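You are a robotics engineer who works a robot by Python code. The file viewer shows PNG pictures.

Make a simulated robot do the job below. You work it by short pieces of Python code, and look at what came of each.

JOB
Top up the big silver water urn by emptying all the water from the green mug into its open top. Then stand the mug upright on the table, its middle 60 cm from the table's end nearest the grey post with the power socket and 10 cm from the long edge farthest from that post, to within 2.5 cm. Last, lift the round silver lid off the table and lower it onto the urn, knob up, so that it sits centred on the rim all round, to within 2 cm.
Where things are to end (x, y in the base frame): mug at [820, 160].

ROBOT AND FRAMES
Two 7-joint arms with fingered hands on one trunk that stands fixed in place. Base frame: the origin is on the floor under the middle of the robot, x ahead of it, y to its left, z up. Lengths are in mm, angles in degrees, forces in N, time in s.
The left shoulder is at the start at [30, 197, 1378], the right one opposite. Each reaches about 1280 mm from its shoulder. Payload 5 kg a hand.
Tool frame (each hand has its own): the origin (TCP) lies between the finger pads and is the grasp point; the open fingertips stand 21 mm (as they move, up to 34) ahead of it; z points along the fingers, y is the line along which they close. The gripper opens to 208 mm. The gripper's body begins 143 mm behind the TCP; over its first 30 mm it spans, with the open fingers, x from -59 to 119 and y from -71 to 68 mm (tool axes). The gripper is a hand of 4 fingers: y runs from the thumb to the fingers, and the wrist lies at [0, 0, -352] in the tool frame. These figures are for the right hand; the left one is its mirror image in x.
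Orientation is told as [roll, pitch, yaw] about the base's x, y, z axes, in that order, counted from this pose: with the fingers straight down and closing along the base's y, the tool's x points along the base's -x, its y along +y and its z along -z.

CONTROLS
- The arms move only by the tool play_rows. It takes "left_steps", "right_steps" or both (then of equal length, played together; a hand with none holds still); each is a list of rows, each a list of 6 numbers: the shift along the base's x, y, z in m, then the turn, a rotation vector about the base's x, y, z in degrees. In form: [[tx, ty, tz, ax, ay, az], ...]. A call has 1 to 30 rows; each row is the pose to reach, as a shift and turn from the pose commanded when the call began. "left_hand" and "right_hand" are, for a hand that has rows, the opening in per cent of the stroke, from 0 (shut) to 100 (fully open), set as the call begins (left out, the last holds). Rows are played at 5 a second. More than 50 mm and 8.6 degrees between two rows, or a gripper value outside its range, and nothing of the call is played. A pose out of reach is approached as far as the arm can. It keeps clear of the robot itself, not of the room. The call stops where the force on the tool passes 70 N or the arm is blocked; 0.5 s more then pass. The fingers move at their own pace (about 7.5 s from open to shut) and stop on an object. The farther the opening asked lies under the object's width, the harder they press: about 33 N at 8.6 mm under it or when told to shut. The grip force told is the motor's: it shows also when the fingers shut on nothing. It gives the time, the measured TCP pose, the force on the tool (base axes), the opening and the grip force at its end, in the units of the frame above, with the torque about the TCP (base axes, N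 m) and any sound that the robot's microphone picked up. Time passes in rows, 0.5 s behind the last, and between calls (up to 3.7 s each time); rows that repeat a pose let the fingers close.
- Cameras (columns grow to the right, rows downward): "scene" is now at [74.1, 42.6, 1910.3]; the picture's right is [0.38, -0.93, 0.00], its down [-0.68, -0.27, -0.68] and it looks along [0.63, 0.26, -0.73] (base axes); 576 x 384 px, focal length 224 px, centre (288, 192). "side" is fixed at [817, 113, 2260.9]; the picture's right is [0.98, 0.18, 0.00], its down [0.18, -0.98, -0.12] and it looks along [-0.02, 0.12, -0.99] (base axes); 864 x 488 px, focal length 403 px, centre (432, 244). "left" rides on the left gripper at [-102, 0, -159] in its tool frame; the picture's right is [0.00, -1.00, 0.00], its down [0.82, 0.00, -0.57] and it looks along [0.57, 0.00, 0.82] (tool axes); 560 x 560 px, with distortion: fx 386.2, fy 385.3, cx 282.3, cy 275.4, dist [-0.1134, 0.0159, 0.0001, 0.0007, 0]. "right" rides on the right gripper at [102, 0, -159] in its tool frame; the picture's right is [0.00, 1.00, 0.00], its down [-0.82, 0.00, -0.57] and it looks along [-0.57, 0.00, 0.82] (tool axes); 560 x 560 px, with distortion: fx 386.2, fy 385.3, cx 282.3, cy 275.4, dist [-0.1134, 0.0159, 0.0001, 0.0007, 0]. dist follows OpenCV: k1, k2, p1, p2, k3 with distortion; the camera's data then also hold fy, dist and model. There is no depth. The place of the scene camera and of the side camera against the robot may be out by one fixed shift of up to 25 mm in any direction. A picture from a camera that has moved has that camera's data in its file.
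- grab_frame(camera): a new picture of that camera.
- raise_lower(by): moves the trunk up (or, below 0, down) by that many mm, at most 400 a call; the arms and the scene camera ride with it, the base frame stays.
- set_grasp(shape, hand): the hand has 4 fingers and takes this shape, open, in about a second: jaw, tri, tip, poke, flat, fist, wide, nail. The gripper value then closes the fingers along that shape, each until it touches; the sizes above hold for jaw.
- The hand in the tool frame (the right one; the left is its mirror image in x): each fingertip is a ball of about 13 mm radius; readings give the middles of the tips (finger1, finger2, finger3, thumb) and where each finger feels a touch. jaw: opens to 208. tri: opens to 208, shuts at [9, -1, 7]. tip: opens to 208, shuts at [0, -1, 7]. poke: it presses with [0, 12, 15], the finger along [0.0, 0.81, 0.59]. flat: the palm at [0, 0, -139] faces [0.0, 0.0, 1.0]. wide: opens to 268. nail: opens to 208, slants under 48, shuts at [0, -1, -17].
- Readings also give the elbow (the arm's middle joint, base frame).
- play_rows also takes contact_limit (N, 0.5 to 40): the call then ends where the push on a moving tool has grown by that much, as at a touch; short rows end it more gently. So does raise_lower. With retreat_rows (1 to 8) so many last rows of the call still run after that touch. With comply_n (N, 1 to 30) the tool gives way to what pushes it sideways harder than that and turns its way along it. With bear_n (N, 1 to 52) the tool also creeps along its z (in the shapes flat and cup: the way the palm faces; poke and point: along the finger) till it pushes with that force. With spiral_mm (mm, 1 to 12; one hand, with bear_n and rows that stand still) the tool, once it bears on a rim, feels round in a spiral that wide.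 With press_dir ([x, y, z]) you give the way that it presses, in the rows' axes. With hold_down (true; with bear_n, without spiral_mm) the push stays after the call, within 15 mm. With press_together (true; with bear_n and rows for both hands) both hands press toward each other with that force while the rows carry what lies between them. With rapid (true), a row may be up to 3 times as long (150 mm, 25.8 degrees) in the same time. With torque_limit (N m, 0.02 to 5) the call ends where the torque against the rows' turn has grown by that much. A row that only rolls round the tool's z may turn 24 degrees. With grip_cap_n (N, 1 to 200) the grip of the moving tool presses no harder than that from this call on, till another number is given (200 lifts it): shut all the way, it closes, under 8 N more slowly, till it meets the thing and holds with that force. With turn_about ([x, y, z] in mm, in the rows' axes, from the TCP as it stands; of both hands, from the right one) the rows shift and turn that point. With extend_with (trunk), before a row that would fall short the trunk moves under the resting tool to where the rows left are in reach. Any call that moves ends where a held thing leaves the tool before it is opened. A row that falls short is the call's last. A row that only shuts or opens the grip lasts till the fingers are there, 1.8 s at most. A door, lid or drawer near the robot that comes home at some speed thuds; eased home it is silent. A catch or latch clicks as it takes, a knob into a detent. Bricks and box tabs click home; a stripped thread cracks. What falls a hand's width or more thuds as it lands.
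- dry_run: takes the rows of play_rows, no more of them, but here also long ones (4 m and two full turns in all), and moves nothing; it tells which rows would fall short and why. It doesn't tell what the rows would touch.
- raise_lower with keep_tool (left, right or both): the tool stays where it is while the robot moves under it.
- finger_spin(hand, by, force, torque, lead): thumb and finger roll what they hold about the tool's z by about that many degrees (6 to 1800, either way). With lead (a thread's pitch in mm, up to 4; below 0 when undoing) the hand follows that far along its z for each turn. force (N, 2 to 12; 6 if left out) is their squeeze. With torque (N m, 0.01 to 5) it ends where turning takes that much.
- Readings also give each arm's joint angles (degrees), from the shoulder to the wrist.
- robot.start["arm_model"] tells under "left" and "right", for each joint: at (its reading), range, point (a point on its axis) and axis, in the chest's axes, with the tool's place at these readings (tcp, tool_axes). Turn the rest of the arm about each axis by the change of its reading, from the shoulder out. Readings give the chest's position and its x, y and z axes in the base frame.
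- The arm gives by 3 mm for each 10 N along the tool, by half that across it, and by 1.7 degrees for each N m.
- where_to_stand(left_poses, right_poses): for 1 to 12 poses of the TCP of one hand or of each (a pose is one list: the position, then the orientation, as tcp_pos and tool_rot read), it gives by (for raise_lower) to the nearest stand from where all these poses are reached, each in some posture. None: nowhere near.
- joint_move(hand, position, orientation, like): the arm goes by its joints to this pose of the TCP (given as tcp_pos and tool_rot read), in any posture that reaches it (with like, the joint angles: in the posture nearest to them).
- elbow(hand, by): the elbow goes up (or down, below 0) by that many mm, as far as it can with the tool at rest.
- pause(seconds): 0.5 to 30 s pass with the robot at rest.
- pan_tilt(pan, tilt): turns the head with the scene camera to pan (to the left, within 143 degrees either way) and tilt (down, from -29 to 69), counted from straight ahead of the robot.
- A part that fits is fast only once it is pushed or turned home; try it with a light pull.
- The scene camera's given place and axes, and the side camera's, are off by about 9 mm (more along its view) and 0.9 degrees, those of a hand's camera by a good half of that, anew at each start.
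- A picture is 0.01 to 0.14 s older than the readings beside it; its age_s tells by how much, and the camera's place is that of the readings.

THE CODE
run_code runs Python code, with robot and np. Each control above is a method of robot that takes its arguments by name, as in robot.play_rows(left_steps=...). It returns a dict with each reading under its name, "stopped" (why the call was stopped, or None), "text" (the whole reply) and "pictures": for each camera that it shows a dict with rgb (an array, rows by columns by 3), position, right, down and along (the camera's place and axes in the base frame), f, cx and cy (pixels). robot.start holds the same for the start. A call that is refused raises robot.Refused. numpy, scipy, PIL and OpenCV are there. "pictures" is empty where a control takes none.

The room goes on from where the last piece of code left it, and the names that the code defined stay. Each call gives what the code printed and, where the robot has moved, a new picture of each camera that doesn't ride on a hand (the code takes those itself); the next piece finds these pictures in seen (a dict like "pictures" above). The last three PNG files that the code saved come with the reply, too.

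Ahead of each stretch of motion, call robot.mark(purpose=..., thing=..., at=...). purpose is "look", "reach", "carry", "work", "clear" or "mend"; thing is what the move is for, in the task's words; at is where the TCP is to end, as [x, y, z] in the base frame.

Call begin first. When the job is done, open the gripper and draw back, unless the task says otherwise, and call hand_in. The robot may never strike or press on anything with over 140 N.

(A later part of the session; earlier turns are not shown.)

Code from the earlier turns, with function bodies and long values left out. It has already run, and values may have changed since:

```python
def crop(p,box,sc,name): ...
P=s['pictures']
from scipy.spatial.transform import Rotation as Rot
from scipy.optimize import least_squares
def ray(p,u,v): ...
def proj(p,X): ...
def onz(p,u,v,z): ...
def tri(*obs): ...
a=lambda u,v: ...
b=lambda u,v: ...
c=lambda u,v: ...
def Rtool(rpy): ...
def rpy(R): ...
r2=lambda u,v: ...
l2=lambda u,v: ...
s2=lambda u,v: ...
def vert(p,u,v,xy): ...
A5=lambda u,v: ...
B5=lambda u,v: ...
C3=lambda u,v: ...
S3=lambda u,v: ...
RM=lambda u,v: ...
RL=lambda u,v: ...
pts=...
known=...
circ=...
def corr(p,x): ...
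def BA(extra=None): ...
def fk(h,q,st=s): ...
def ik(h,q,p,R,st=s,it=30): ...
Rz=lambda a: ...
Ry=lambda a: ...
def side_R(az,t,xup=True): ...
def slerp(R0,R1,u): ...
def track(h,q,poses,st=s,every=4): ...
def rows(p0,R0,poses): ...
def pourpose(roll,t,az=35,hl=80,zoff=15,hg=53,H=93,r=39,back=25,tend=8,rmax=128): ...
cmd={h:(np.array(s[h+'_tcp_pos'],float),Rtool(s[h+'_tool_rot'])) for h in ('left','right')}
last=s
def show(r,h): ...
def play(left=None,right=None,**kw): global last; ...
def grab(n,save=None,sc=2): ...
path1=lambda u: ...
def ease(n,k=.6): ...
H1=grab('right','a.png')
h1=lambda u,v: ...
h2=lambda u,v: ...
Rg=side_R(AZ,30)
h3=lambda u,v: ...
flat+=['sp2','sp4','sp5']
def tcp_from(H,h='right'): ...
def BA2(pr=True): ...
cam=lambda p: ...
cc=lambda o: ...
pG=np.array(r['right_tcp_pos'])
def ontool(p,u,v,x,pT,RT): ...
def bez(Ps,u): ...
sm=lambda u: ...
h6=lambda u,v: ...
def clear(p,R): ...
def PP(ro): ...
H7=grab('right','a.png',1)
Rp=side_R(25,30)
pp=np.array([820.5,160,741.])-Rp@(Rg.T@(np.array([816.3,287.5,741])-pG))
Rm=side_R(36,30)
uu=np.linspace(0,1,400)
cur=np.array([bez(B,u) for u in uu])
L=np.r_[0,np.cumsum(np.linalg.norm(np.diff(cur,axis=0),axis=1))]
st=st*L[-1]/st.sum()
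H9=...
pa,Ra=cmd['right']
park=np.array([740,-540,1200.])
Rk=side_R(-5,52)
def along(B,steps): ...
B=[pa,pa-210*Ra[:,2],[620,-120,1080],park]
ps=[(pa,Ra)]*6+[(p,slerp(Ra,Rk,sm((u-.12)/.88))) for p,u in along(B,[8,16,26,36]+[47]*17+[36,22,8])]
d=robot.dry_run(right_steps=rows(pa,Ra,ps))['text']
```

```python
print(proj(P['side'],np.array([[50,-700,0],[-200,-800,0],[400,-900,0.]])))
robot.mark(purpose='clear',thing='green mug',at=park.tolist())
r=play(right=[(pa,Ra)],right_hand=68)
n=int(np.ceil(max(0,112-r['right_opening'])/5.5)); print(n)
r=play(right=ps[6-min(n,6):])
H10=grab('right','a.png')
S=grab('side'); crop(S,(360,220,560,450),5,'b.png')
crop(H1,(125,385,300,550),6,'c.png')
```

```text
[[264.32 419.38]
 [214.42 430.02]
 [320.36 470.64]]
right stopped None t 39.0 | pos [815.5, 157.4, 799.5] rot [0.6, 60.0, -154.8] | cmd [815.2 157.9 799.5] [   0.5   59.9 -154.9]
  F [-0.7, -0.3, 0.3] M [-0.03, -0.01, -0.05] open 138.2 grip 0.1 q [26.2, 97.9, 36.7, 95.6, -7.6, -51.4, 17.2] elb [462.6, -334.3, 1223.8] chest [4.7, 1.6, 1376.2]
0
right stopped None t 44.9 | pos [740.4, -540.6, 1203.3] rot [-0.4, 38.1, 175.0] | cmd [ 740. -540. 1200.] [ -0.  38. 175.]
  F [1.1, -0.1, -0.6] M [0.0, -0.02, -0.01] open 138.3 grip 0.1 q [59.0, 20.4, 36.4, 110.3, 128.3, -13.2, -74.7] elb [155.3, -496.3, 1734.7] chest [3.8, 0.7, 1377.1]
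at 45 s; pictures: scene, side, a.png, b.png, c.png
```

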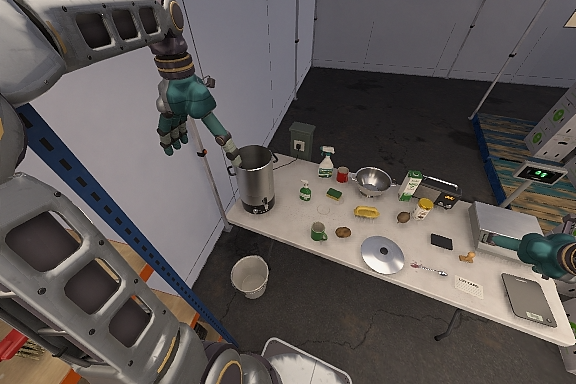

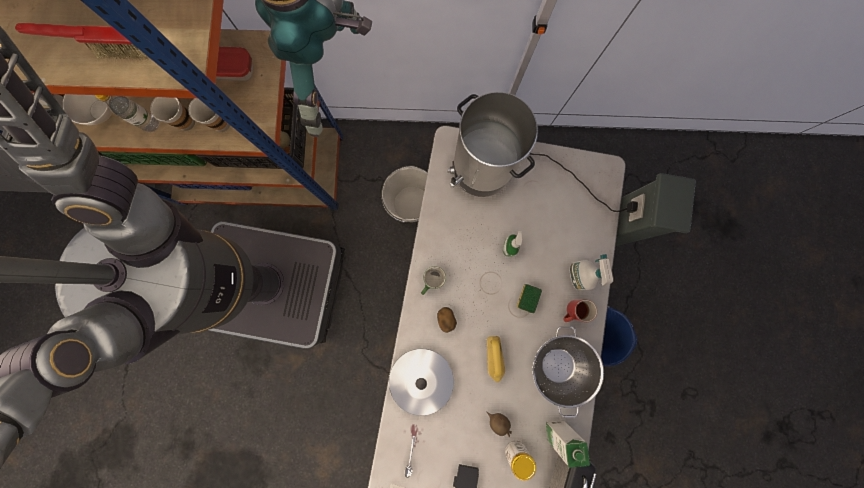

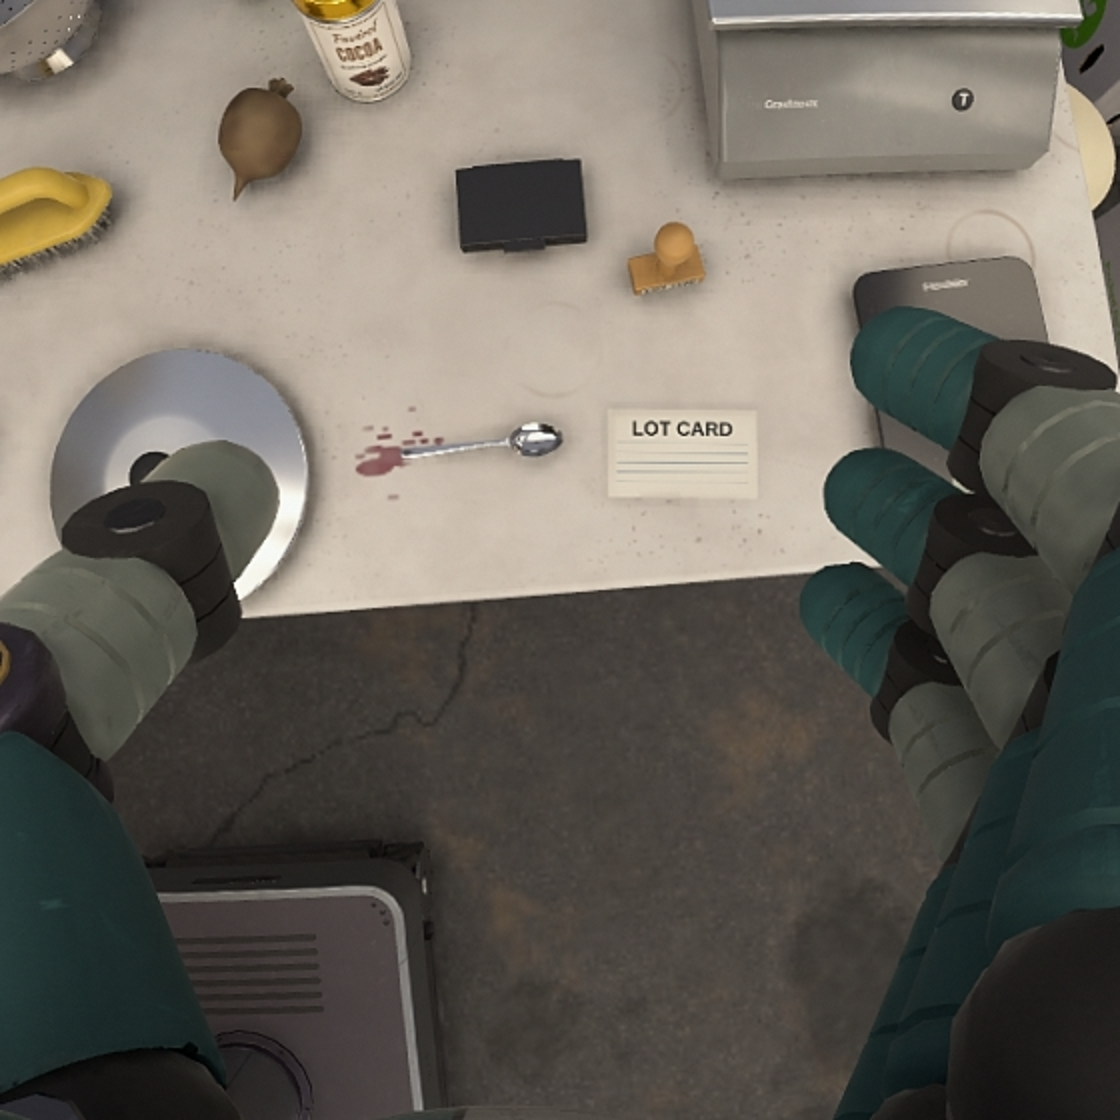

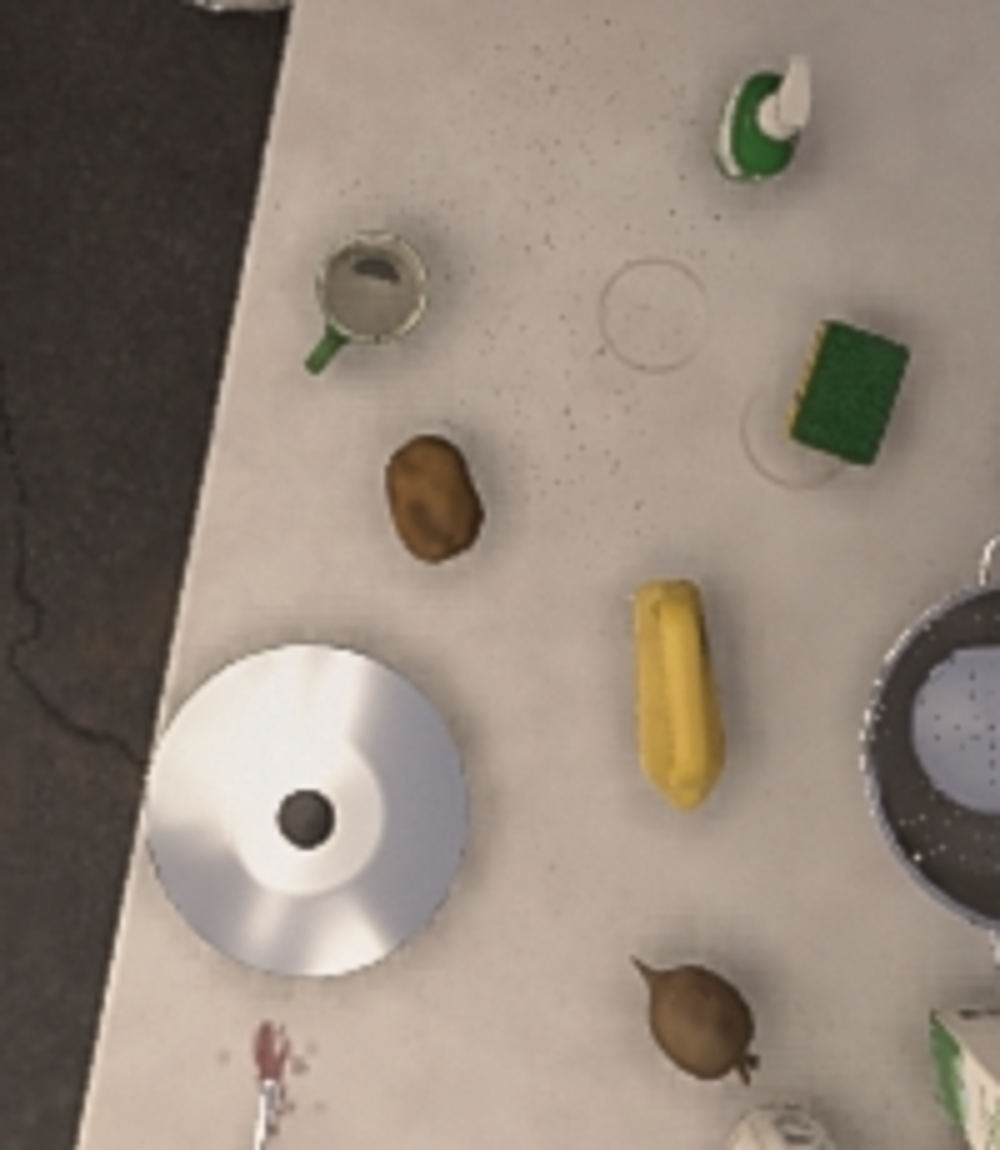

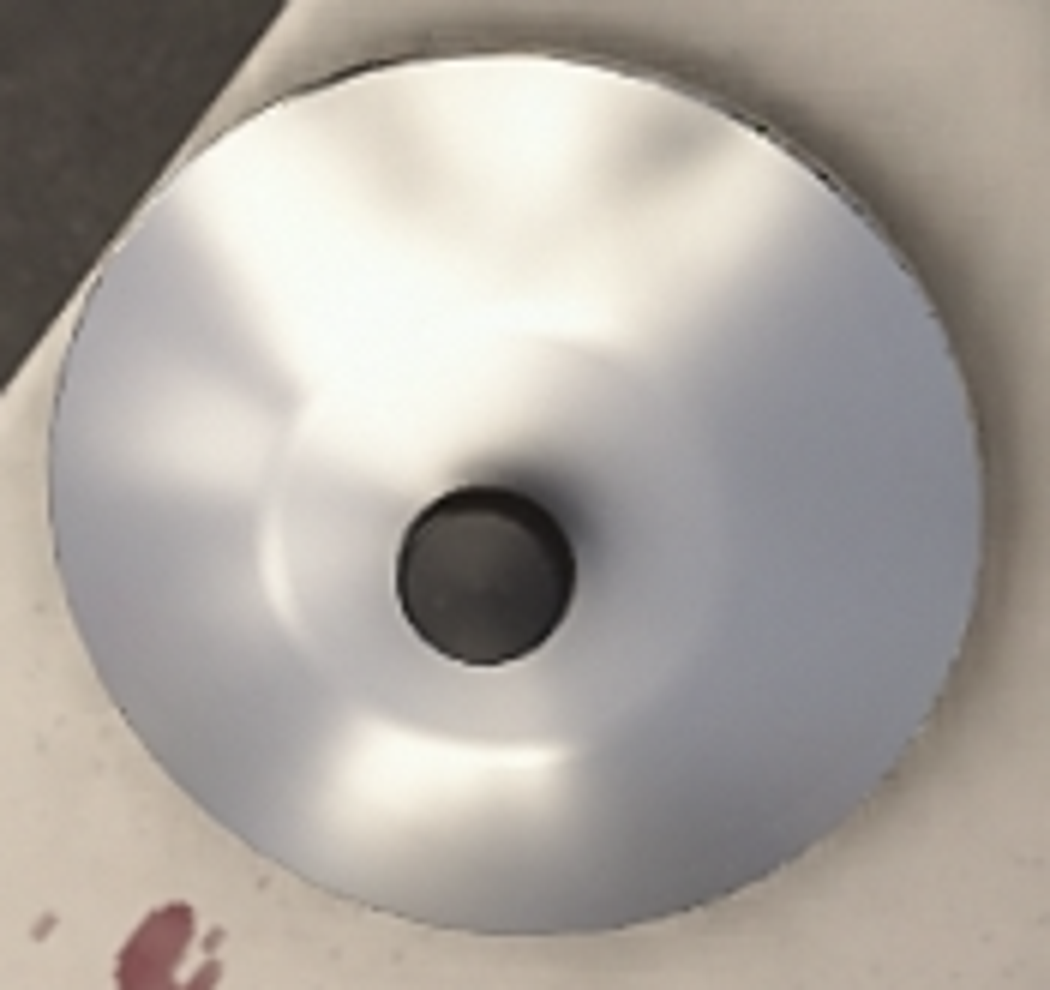

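```python
h10=lambda u,v:(H10,u/2,v/2)
K6=lambda u,v:(H1,125+u/6,385+v/6)
circ['lid'][1].extend([h10(*q) for q in [(187,348),(50,490),(309,475),(90,392),(270,385),(280,555)]])
pts['stain'].append(h10(380,461)); pts['spoon'].append(h10(537,439)); pts['beet'].append(h10(260,133))
pts['ring'].append((H9,701/2,191/2))
circ['urn'][1].extend([(H7,*q) for q in [(5,6),(100,39),(170,94),(205,140),(140,367),(100,386)]])
C,X,Q,V=BA2()
print('mug',onz(*cc(c(373,286)),836))
LC=Q['lid'][:2]
def fitc(obs,z0):
    R=least_squares(lambda x:[np.linalg.norm(onz(*cc(o),x[0])[:2]-LC)-x[1] for o in obs],[z0,30]); return R.x,np.abs(R.fun).max()
print('plateau',fitc([K6(*q) for q in [(530,335),(270,545),(510,752),(722,540),(302,410)]]+[RL(*q) for q in [(470,343),(275,510),(490,712),(682,520)]],770))
print('knob top',fitc([K6(*q) for q in [(485,664),(408,582),(560,582),(483,508)]]+[RL(*q) for q in [(470,630),(470,495),(402,560),(535,562)]],790))
print('knob low edge',fitc([K6(*q) for q in [(490,485),(397,572),(576,568),(550,510)]]+[RL(*q) for q in [(470,478),(395,548),(547,552)]],790))
KN=np.array([*LC,790.]); URN=Q['urn'][:3].copy()
pl,Rl=cmd['left']
for tau in (8,12,15,18):
    R1=side_R(-27,90-tau,False);R2=side_R(25,90-tau,False)
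    ps=[(np.array([640,300,1440.]),side_R(-10,90-tau/2,False)),(KN+[0,0,150],R1),(KN,R1),(KN+[0,0,150],R1),(np.array([850,250,1200.]),side_R(5,90-tau,False)),(URN+[0,0,90],R2),(URN+[0,0,38],R2)]
    print(tau,robot.dry_run(left_steps=rows(pl,Rl,ps))['text'].split('\n')[0])
    print(robot.where_to_stand(left_poses=[list(p)+list(rpy(R)) for p,R in ps[1:]])['text'])
dense=[];pr=(pl,Rl)
for x in ps:
    dense+=[(pr[0]+(x[0]-pr[0])*u,slerp(pr[1],x[1],u)) for u in np.linspace(0,1,9)[:-1]]; pr=x
track('left',last['left_joint angles'],dense+[pr],every=4)
```

```text
rms 0.7536458166057725 4.639002561910445
side [-0.5 -1.9 -3.  -0.6  0.  -0.3] [3.6 2.9 3.1 0.2 0.2 0.2]
scene [ 0.7  2.1  0.2 -0.  -0.4 -0.5] [3.9 3.4 3.1 0.2 0.2 0.2]
right [ 4.3  1.6  2.8 -0.1  0.1 -0.4] [1.8 1.4 2.  0.1 0.2 0.2]
left [-0.2 -0.2 -0.2  0.1 -0.  -0. ] [3.  2.9 3.9 0.3 0.3 0.3]
ring [1032.   181.5  737.2] [2.3 1.6 2.7]
knob [ 840.9 -216.   786.9] [1.7 1.9 4.3]
mug [817.7 286.9 833.4  37.6] [1.5 1.1 2.2 0.3]
lid [ 841.1 -216.5  755.2  116.9] [1.4 1.3 3.1 0.5]
urn [ 924.7  612.6 1128.2  112.4] [1.9 1.6 2.2 0.7]
mug [818.82 161.34 836.  ]
plateau (array([771.93,  55.38]), np.float64(2.5032375453830795))
knob top (array([792.1 ,  18.84]), np.float64(1.63656867289696))
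knob low edge (array([784.52,  21.28]), np.float64(0.4764854575563717))
8 left hand would fall short: row 6, 7 (row 6: the arm is stretched; short by 55.0 mm and 3.0 degrees; no clear posture reaches the last pose from here; it does with the tool turned by [6.0, -14.0, 0.0] degrees about the base axes; with extend_with the robot looks for a place from which the rows are in reach)
by: None
12 left hand would fall short: row 6, 7 (row 6: the arm is stretched; short by 12.0 mm and 1.0 degrees; another posture of the arm reaches the last pose; with extend_with the robot looks for a place from which the rows are in reach)
by: None
15 every row is in reach
by: None
18 every row is in reach
by: None
0 [ 517.  520. 1471.] [ 14.   3.  -4.  85. -19.  86.  73.] err 0.1 elb [  98.  377. 1818.] wr [ 517.  521. 1823.]
4 [ 578.  410. 1455.] [  8.   5.   1.  91. -19.  79.  81.] err 0.0 elb [ 110.  367. 1820.] wr [ 551.  414. 1806.]
8 [ 640.  300. 1440.] [  2.   9.   6.  92. -21.  72.  88.] err 0.0 elb [ 145.  355. 1817.] wr [ 586.  310. 1788.]
12 [ 741.   42. 1190.] [-10.  34.   7.  99. -33.  43. 108.] err 0.1 elb [ 330.  269. 1747.] wr [ 663.   70. 1532.]
16 [ 841. -216.  940.] [-20.  73.   5.  69. -40.  33. 115.] err 0.2 elb [ 469.   72. 1528.] wr [ 744. -167. 1275.]
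20 [ 841. -216.  865.] [-20.  80.   3.  66. -41.  30. 116.] err 0.2 elb [ 480.   58. 1476.] wr [ 744. -167. 1200.]
24 [ 841. -216.  790.] [-18.  87.   2.  60. -42.  27. 115.] err 0.3 elb [ 485.   47. 1415.] wr [ 744. -167. 1125.]
28 [ 841. -216.  865.] [-20.  80.   3.  66. -41.  30. 116.] err 0.3 elb [ 480.   58. 1476.] wr [ 744. -167. 1200.]
32 [ 841. -216.  940.] [-20.  73.   5.  69. -40.  33. 115.] err 0.3 elb [ 469.   72. 1528.] wr [ 744. -167. 1275.]
36 [ 846.   17. 1070.] [-12.  51.   1.  87. -38.  33. 119.] err 0.0 elb [ 419.  209. 1660.] wr [ 739.   38. 1405.]
40 [ 850.  250. 1200.] [ -1.  36.   0.  86. -32.  43. 113.] err 0.0 elb [ 345.  316. 1720.] wr [ 742.  241. 1535.]
44 [ 887.  431. 1209.] [ 10.  39.  -0.  71. -27.  50. 105.] err 0.0 elb [ 361.  370. 1680.] wr [ 782.  403. 1544.]
48 [ 925.  613. 1218.] [ 20.  52.   0.  39. -22.  64.  97.] err 0.2 elb [ 410.  415. 1575.] wr [ 826.  567. 1553.]
52 [ 925.  613. 1192.] [ 21.  53.   0.  42. -22.  61.  98.] err 0.0 elb [ 410.  417. 1571.] wr [ 826.  567. 1527.]
56 [ 925.  613. 1166.] [ 21.  53.  -0.  43. -22.  59.  98.] err 0.0 elb [ 412.  420. 1564.] wr [ 826.  567. 1501.]
at 45 s; pictures: scene, side
```

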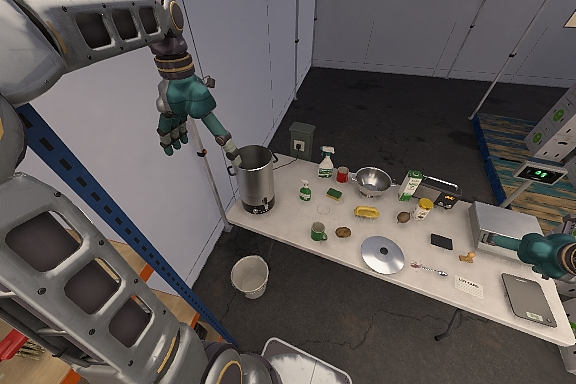

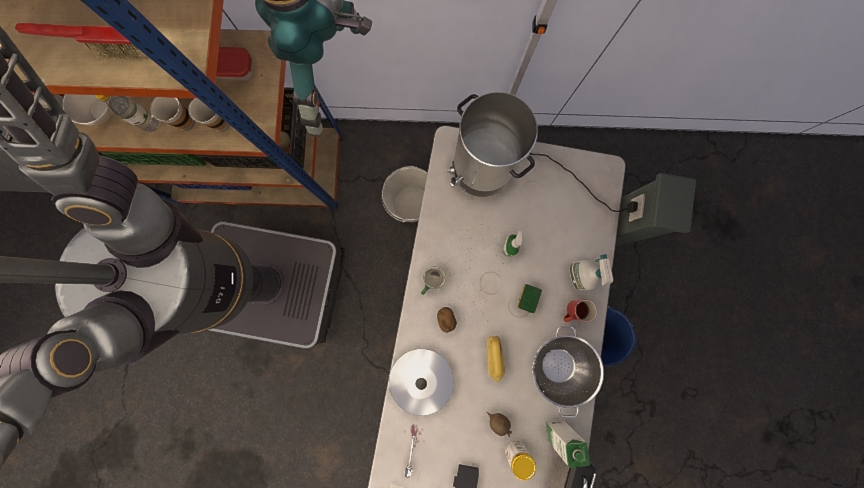

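```python
TAU=16; Rk1=side_R(-33,90-TAU,False); KN=np.array([840.5,-216.3,789.])
robot.mark(purpose='reach',thing='round silver lid',at=(KN+[0,0,6]).tolist())
r=robot.set_grasp(shape='tip',hand='left'); last=r; show(r,'left'); print(r['left_fingertips'])
pl,Rl=cmd['left']; pre=KN+[0,0,95]
psL=[(p,slerp(Rl,Rk1,sm(u))) for p,u in along([pl,[535,170,1470],pre+[-60,10,290],pre],[10,20,30,40]+[48]*19+[38,24,9])]
track('left',r['left_joint angles'],psL,every=2)
print(robot.dry_run(left_steps=rows(pl,Rl,psL+[(KN+[0,0,6],Rk1)]))['text'])
```

```text
left stopped None t 45.8 | pos [516.5, 517.6, 1471.4] rot [-0.1, 0.1, 0.0] | cmd [ 516.9  520.1 1470.8] [-0.2  0.1  0. ]
  F [-1.1, 0.2, 0.1] M [0.05, -0.01, -0.01] open 207.9 grip 0.1 q [13.4, 2.6, -3.8, 85.9, -19.0, 85.6, 73.2] elb [92.2, 378.8, 1819.2] chest [3.8, 0.6, 1377.1]
[[-37.4, 163.8, -19.2], [-0.4, 117.6, 7.6], [37.1, 163.6, -19.0], [-0.1, -120.0, 6.0]]
len 1076.0 max step 47.7
0 [ 517.  510. 1471.] [ 13.   3.  -4.  86. -19.  85.  74.] err 0.1 elb [  96.  376. 1819.] wr [ 518.  511. 1823.]
2 [ 522.  461. 1468.] [ 10.   2.  -1.  90. -19.  84.  80.] err 0.0 elb [  88.  370. 1822.] wr [ 522.  462. 1820.]
4 [ 536.  376. 1455.] [  6.   2.   3.  95. -20.  82.  88.] err 0.0 elb [  89.  363. 1825.] wr [ 532.  378. 1807.]
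6 [ 558.  286. 1430.] [  1.   4.   7.  99. -20.  77.  96.] err 0.0 elb [ 110.  355. 1825.] wr [ 547.  292. 1781.]
8 [ 586.  202. 1395.] [ -3.   9.  10. 102. -22.  72. 102.] err 0.0 elb [ 147.  343. 1820.] wr [ 565.  211. 1747.]
10 [ 617.  122. 1353.] [ -6.  16.  12. 102. -24.  65. 107.] err 0.0 elb [ 197.  324. 1810.] wr [ 585.  137. 1704.]
12 [ 651.   48. 1304.] [-10.  23.  13. 101. -28.  59. 110.] err 0.0 elb [ 252.  295. 1792.] wr [ 608.   69. 1653.]
14 [ 687.  -20. 1248.] [-13.  32.  13.  98. -31.  53. 112.] err 0.0 elb [ 309.  259. 1765.] wr [ 632.    8. 1595.]
16 [ 723.  -82. 1185.] [-15.  41.  12.  94. -35.  47. 113.] err 0.0 elb [ 361.  217. 1726.] wr [ 659.  -46. 1529.]
18 [ 759. -135. 1115.] [-17.  51.  11.  88. -39.  43. 113.] err 0.0 elb [ 407.  173. 1675.] wr [ 688.  -93. 1457.]
20 [ 793. -179. 1037.] [-18.  61.  10.  80. -41.  39. 111.] err 0.0 elb [ 445.  132. 1611.] wr [ 716. -130. 1377.]
22 [ 823. -207.  952.] [-17.  71.  10.  71. -43.  37. 109.] err 0.0 elb [ 473.   98. 1536.] wr [ 743. -155. 1290.]
24 [ 839. -216.  893.] [-16.  78.   9.  65. -43.  36. 108.] err 0.0 elb [ 485.   82. 1482.] wr [ 757. -163. 1231.]
25 [ 840. -216.  884.] [-16.  79.   9.  64. -43.  36. 107.] err 0.1 elb [ 486.   81. 1474.] wr [ 759. -163. 1222.]
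every row is in reach
left fingertips at the last pose, as now bent (base frame): [[954.0, -97.0, 826.0], [905.0, -122.0, 789.0], [894.0, -59.0, 805.0], [775.0, -320.0, 791.0]]
at 46 s; pictures: scene, side
```

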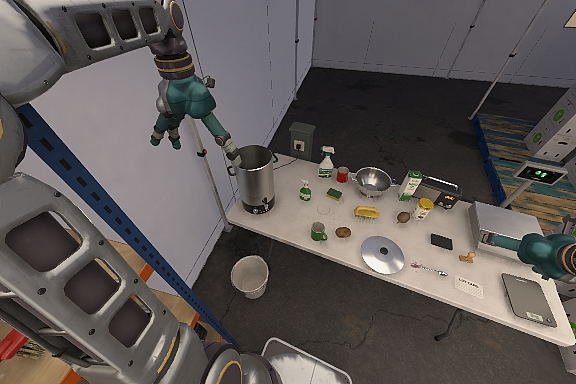

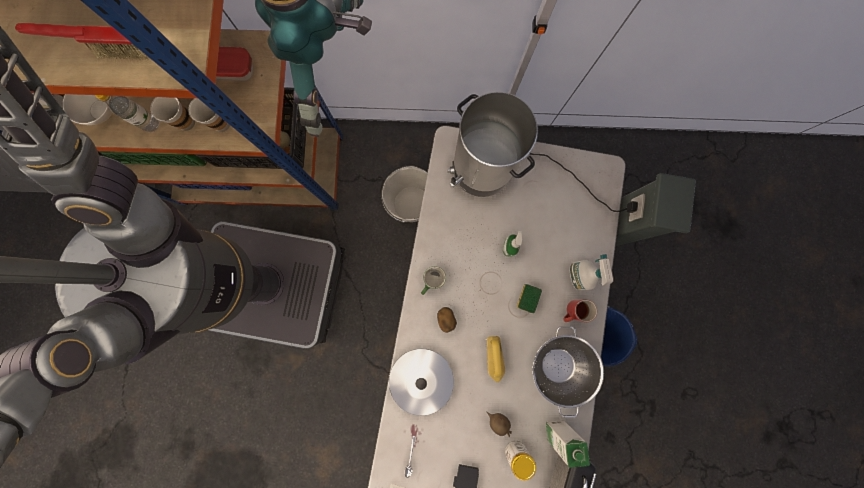

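```python
r=play(left=psL,left_hand=37); print(r['left_fingertips'])
L1=grab('left','a.png')
```

```text
left stopped None t 52.0 | pos [838.2, -216.5, 883.0] rot [0.1, -15.9, -33.0] | cmd [ 840.5 -216.3  884. ] [  0. -16. -33.]
  F [0.9, -0.3, -0.3] M [-0.05, -0.03, -0.03] open 77.1 grip 0.0 q [-16.9, 77.7, 8.4, 65.8, -43.4, 34.4, 108.5] elb [486.2, 81.2, 1487.8] chest [4.8, -2.8, 1377.2]
[[-37.4, 164.0, -20.0], [-0.1, 51.6, 8.0], [36.8, 164.0, -20.3], [0.2, -54.7, 5.0]]
at 52 s; pictures: scene, side, a.png
```

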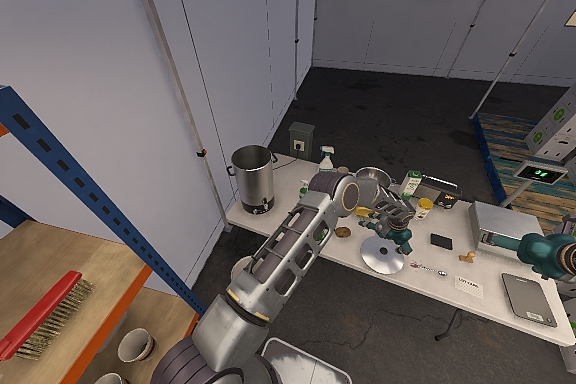

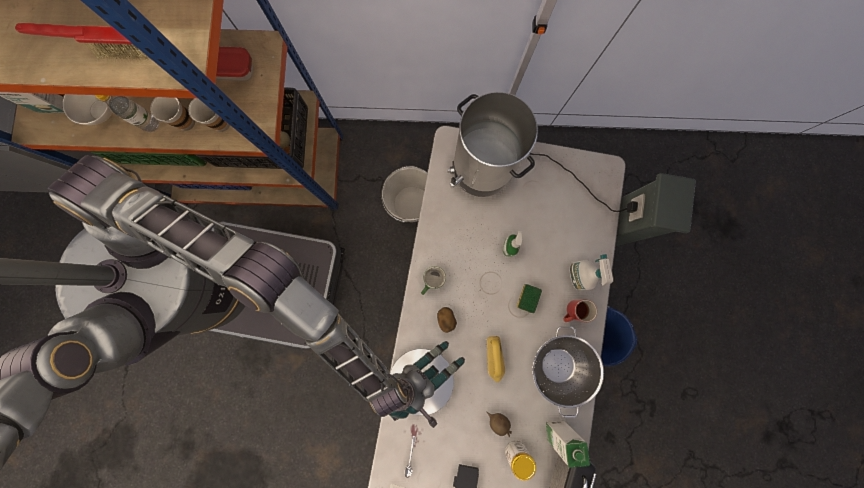

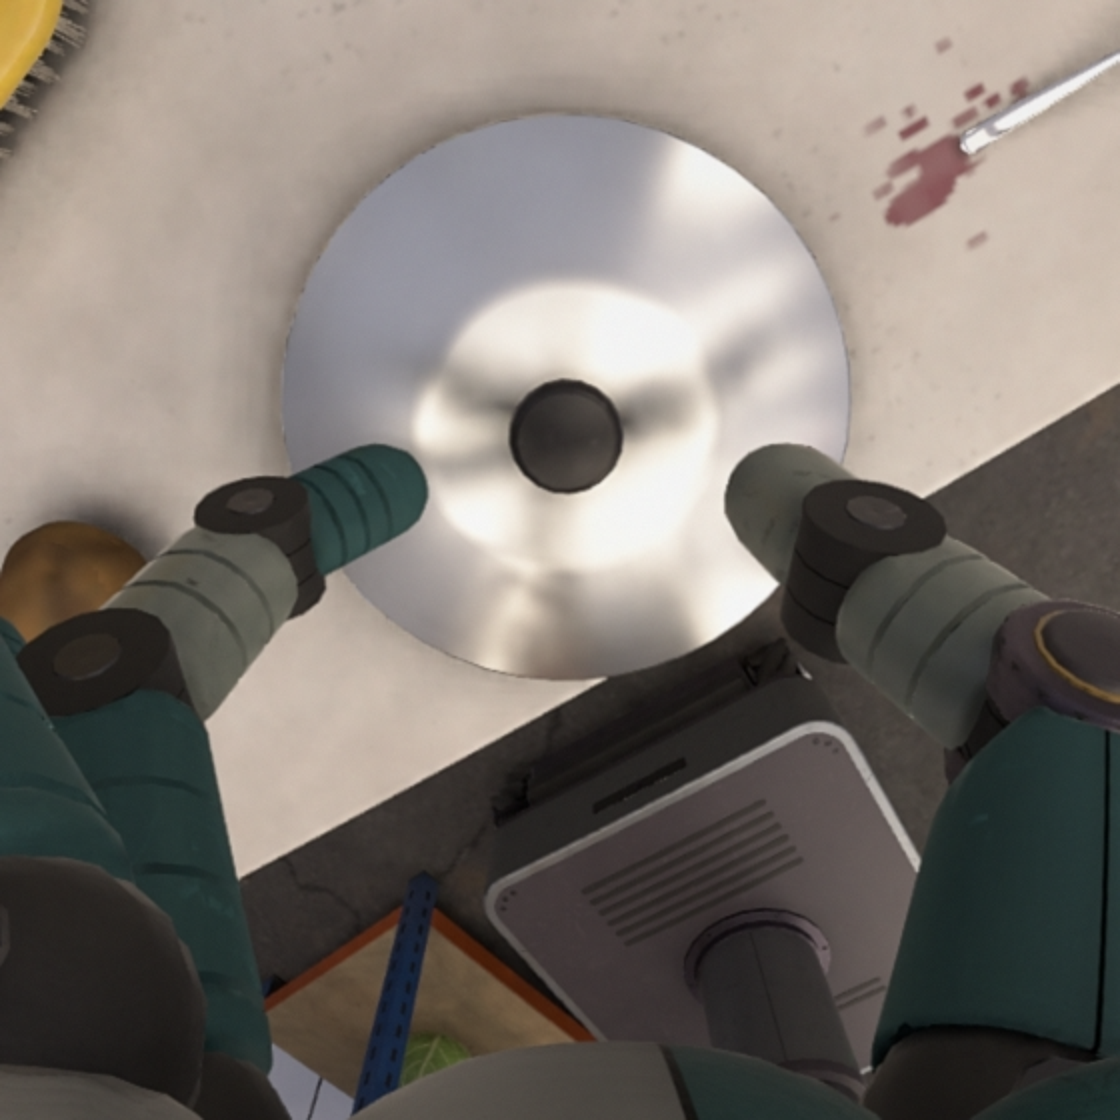

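```python
l1=lambda u,v:(L1,u/2,v/2)
pT=np.array(r['left_tcp_pos']);RT=Rtool(r['left_tool_rot'])
T=np.array(r['left_fingertips'])@RT.T+pT; print(proj(L1,T[[1,3]])*2, tcp_from(L1,'left'))
def fitfree(obs,x0,f=lambda o:o):
    R=least_squares(lambda x:[np.linalg.norm(onz(*f(o),x[2])[:2]-x[:2])-x0[3] for o in obs],x0[:3]); return R.x,np.abs(R.fun).max()
lo=[l1(*q) for q in [(566,113),(283,395),(850,395),(566,680),(366,195),(765,193),(400,630),(740,622)]]
ko=[l1(*q) for q in [(566,379),(509,436),(623,436),(566,494)]]
print(fitfree(lo,[840,-216,756,117]),fitfree(ko,[840,-216,790,21.2]))
print('stain',onz(*l1(928,185),739),X['stain'])
circ['lid'][1].extend(lo); pts['knob'].append(l1(566,436))
known+= [(T[1],l1(383,490)),(T[3],l1(780,500))]
pts['d1']=[l1(977,240),h10(392,497),K6(43,927),C3(247,37)]; pts['d2']=[l1(943,45),h10(411,409),C3(241,128)]; flat+=['d1','d2']
C,X,Q,V=BA2(); LC=Q['lid'][:2]
print('plateau',fitc([l1(*q) for q in [(566,280),(415,425),(717,425),(460,322),(675,325)]],770),'knob',fitc(ko,790))
crop(L1,(240,175,330,265),10,'a.png')
```

```text
[[360.5  503.65]
 [778.52 512.76]] (array([ 838.38, -217.36,  883.42]), array([  0.11, -16.13, -32.73]))
(array([ 839.32, -218.2 ,  751.84]), np.float64(0.8988434255056745)) (array([ 839.58, -218.53,  782.99]), np.float64(0.238270092878075))
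stain [ 842.32 -392.51  739.  ] [ 844.49 -391.58  736.94]
rms 0.7953934704689217 4.90230108067081
side [ 1.5 -1.4 -5.  -0.5 -0.1 -0.3] [3.4 2.8 2.9 0.2 0.2 0.2]
scene [ 0.7  3.1 -0.8  0.1 -0.4 -0.6] [3.9 3.4 3.1 0.2 0.2 0.2]
right [ 3.4  0.3  0.4 -0.2  0.2 -0.4] [1.6 1.2 1.6 0.1 0.2 0.1]
left [-2.6  4.1 -6.   0.1  0.  -0.1] [1.6 1.3 2.  0.2 0.3 0.2]
ring [1029.7  181.6  742. ] [2.  1.5 2.1]
knob [ 840.3 -215.7  788.8] [0.8 0.8 2.1]
mug [816.6 286.9 836.4  37.5] [1.3 1.  1.9 0.3]
lid [ 840.  -215.5  759.   116.8] [0.8 0.9 2.1 0.4]
urn [ 924.3  613.2 1129.6  112.6] [1.8 1.6 2.2 0.7]
plateau (array([788.25,  56.05]), np.float64(0.15648515837877142)) knob (array([790.03,  21.19]), np.float64(0.30389086933988807))
at 52 s; pictures: a.png
```

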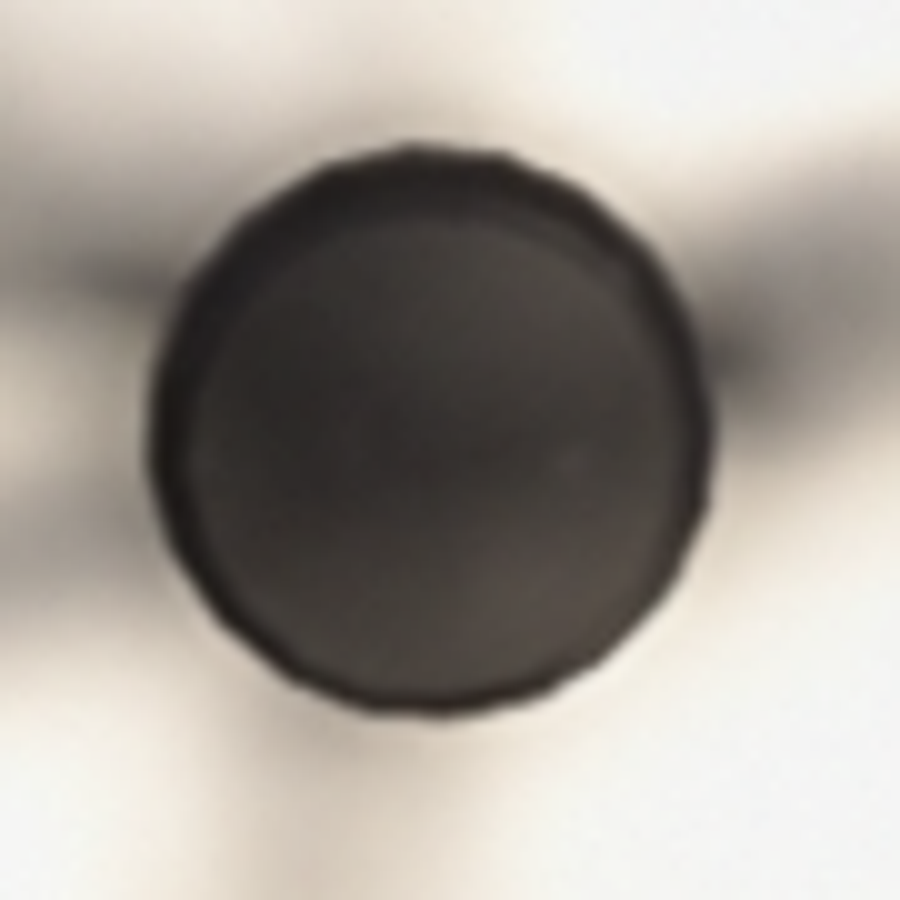

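```python
cmd['left']=(np.array([838.6,-216.8,883.4]),Rk1)
tipT=np.array([0,-1.3,6.8])
pk=np.array([840,-216.,786])-Rk1@tipT
pa=cmd['left'][0]
robot.mark(purpose='reach',thing='knob of the round silver lid',at=pk.tolist())
r=play(left=[(pa+(pk+[0,0,13]-pa)*u,Rk1) for u in ease(5)],left_hand=31)
L2=grab('left','a.png')
r=play(left=[(pk+[0,0,d],Rk1) for d in (9,6,4,2,0)],contact_limit=3); print(r['left_fingertips'],r.get('left_touch'))
L3=grab('left','b.png')
```

```text
left stopped None t 53.5 | pos [838.2, -214.7, 809.1] rot [0.1, -15.8, -33.0] | cmd [ 839.1 -213.9  805.5] [  0. -16. -33.]
  F [0.1, 0.7, -0.2] M [0.01, -0.02, -0.01] open 63.9 grip 0.1 q [-15.6, 84.6, 7.6, 61.0, -44.8, 31.8, 108.4] elb [490.9, 73.6, 1426.6] chest [5.0, -2.8, 1376.8]
left stopped stopped in row 5 (left hand): the force on the tool changed by as much as was asked; the commanded pose now lies on the row's line, as far along as the tool got t 55.8 | pos [839.3, -215.5, 795.9] rot [0.1, -15.8, -33.0] | cmd [ 839.3 -215.5  795.9] [  0.1 -15.8 -33. ]
  F [-0.3, -0.5, 1.9] M [-0.05, 0.02, -0.03] open 64.1 grip 0.1 q [-15.4, 86.0, 7.5, 59.6, -44.6, 31.6, 107.9] elb [492.0, 68.8, 1415.0] chest [4.8, -2.9, 1376.8]
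[[-37.1, 164.5, -19.7], [-0.1, 44.9, 8.5], [37.4, 164.0, -20.1], [0.8, -45.9, 6.3]] [None, None, None, [9.2, -52.9, 23.2]]
at 56 s; pictures: scene, side, a.png, b.png
```

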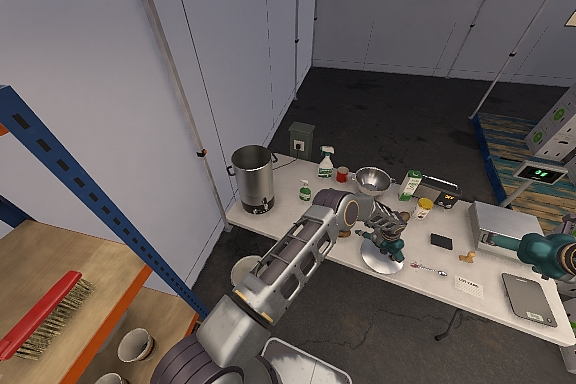

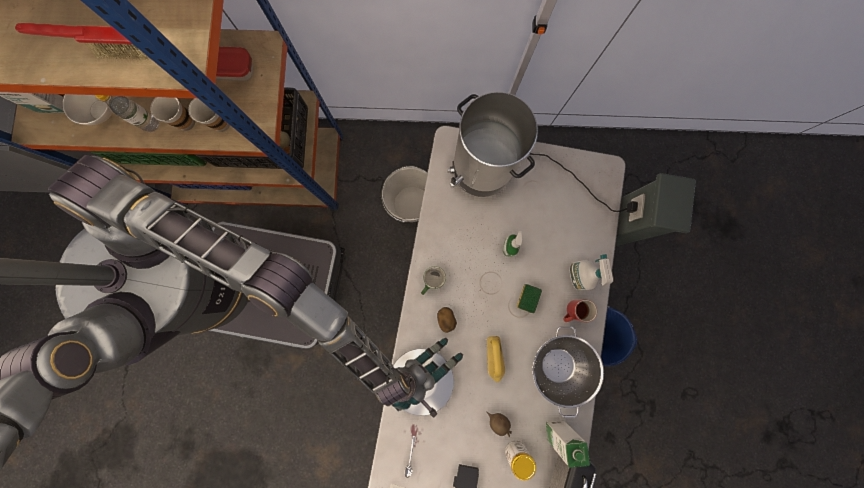

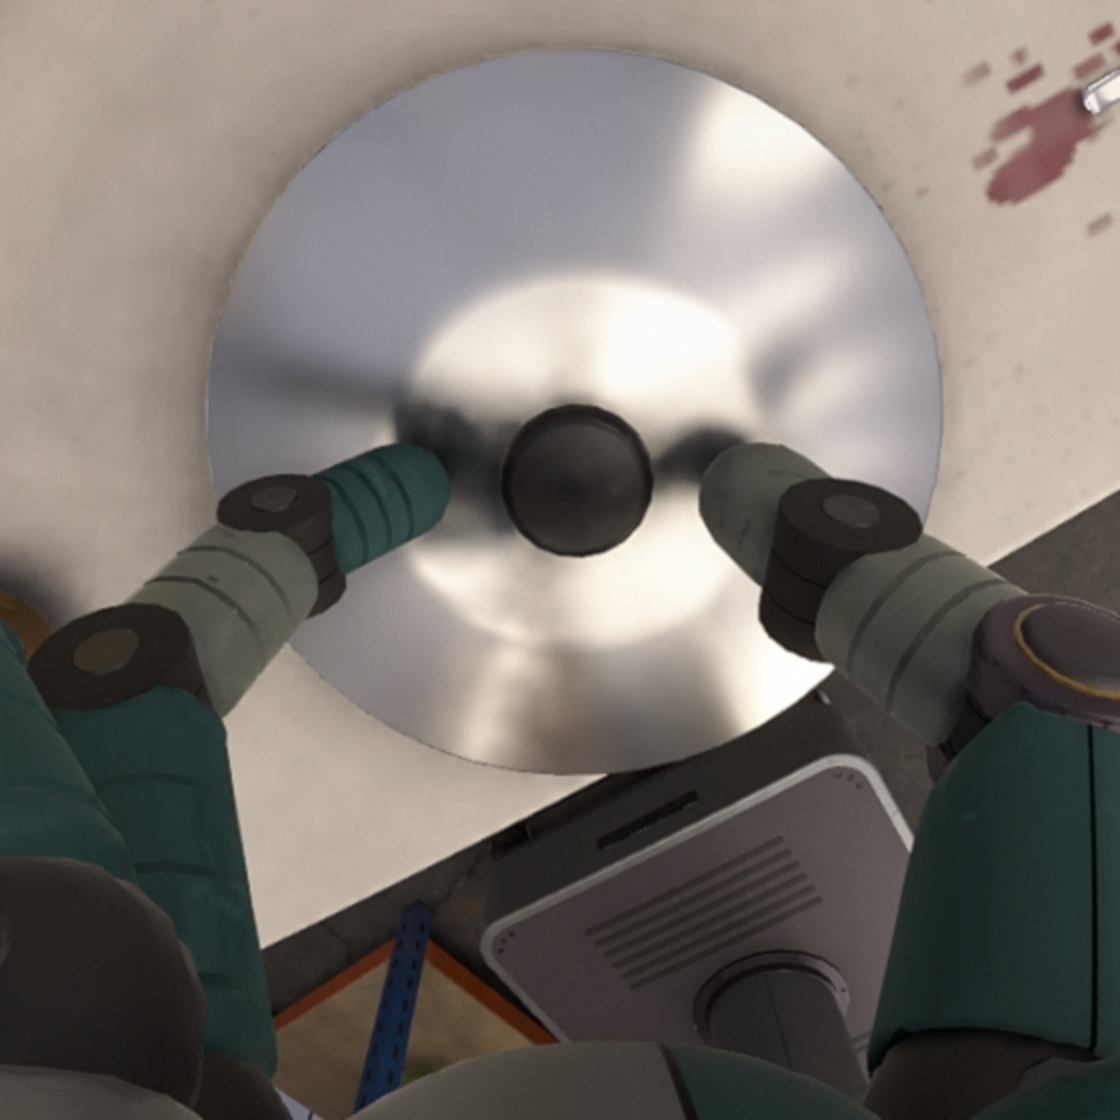

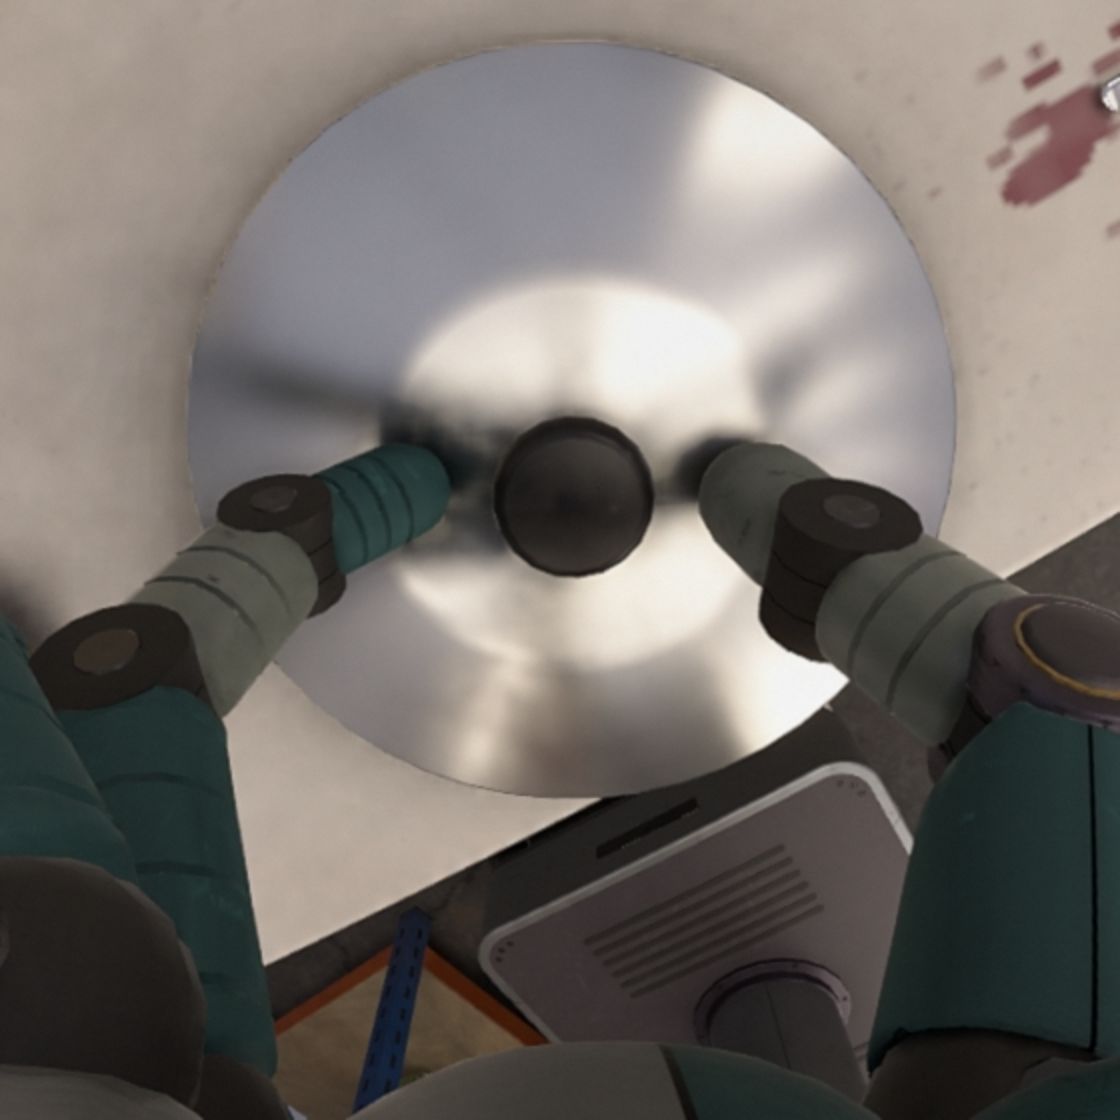

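```python
pa,Ra=cmd['left']
r=play(left=[(pa+[0,0,.8],Ra)]*6,left_hand=0,grip_cap_n=26); print(r['left_fingertips'],r.get('left_touch'),r.get('left_mean force'))
L4=grab('left','a.png')
```

```text
left stopped None t 58.9 | pos [839.0, -215.5, 797.8] rot [0.1, -15.8, -33.0] | cmd [ 839.3 -215.5  796.7] [  0.1 -15.8 -33. ]
  F [0.0, 1.1, 0.2] M [-0.02, 0.01, -0.05] open 39.2 grip 11.7 q [-15.5, 85.9, 7.5, 59.8, -44.5, 31.6, 107.9] elb [491.2, 67.8, 1417.1] chest [5.1, -2.9, 1376.8]
[[-37.2, 126.1, 5.7], [0.2, 32.4, 7.6], [36.4, 125.1, 6.3], [0.1, -34.4, 5.2]] [None, [1.7, 21.3, 7.8], None, [0.1, -24.2, 7.0]] [0.09, 0.44, 0.12]
at 59 s; pictures: scene, side, a.png
```

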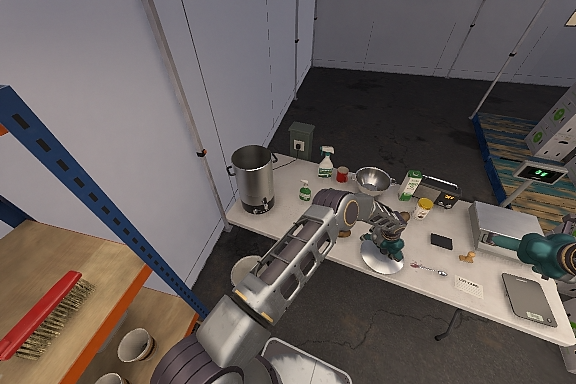

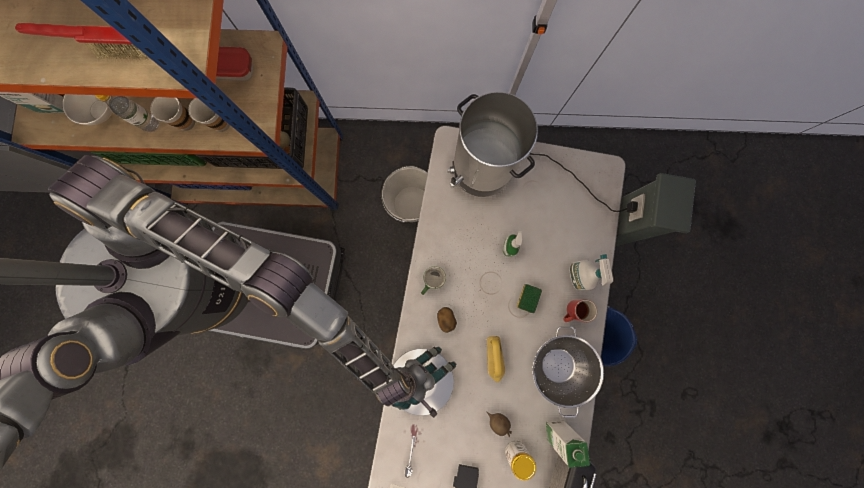

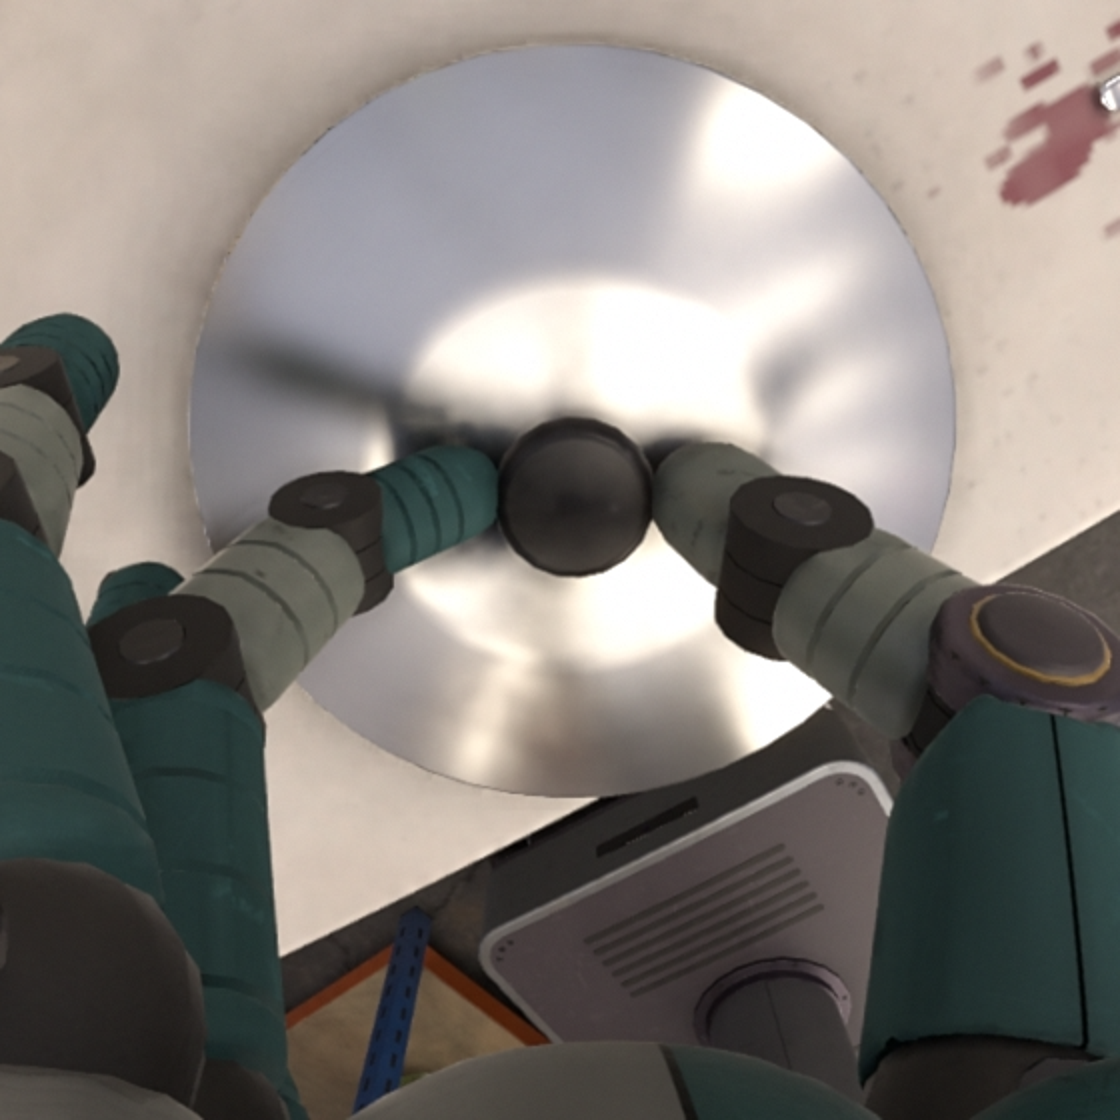

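```python
pK=np.array(r['left_tcp_pos']);RK=Rtool(r['left_tool_rot'])
pa,Ra=cmd['left']
URN=np.array([924.5,613.2,1130.])
robot.mark(purpose='carry',thing='round silver lid',at=(URN+[0,0,42]).tolist())
r=play(left=[(pa+[0,0,d],Ra) for d in (3,8,15,23,30)]); print(r['left_fingertips'],r.get('left_touch'))
L5=grab('left','a.png')
```

```text
left stopped None t 60.3 | pos [839.3, -217.2, 827.3] rot [0.1, -15.9, -33.0] | cmd [ 839.3 -215.5  826.7] [  0.1 -15.8 -33. ]
  F [0.4, -1.7, -1.7] M [0.0, 0.0, 0.01] open 38.0 grip 25.9 q [-16.3, 82.7, 7.3, 62.5, -43.8, 32.1, 108.3] elb [493.5, 71.0, 1443.1] chest [5.1, -3.0, 1376.8]
[[-36.3, 123.9, 6.1], [-0.8, 30.9, 8.3], [37.2, 124.2, 5.9], [0.1, -34.4, 5.2]] [None, [0.4, 21.5, 8.1], None, [-1.1, -23.1, 6.7]]
at 60 s; pictures: scene, side, a.png
```

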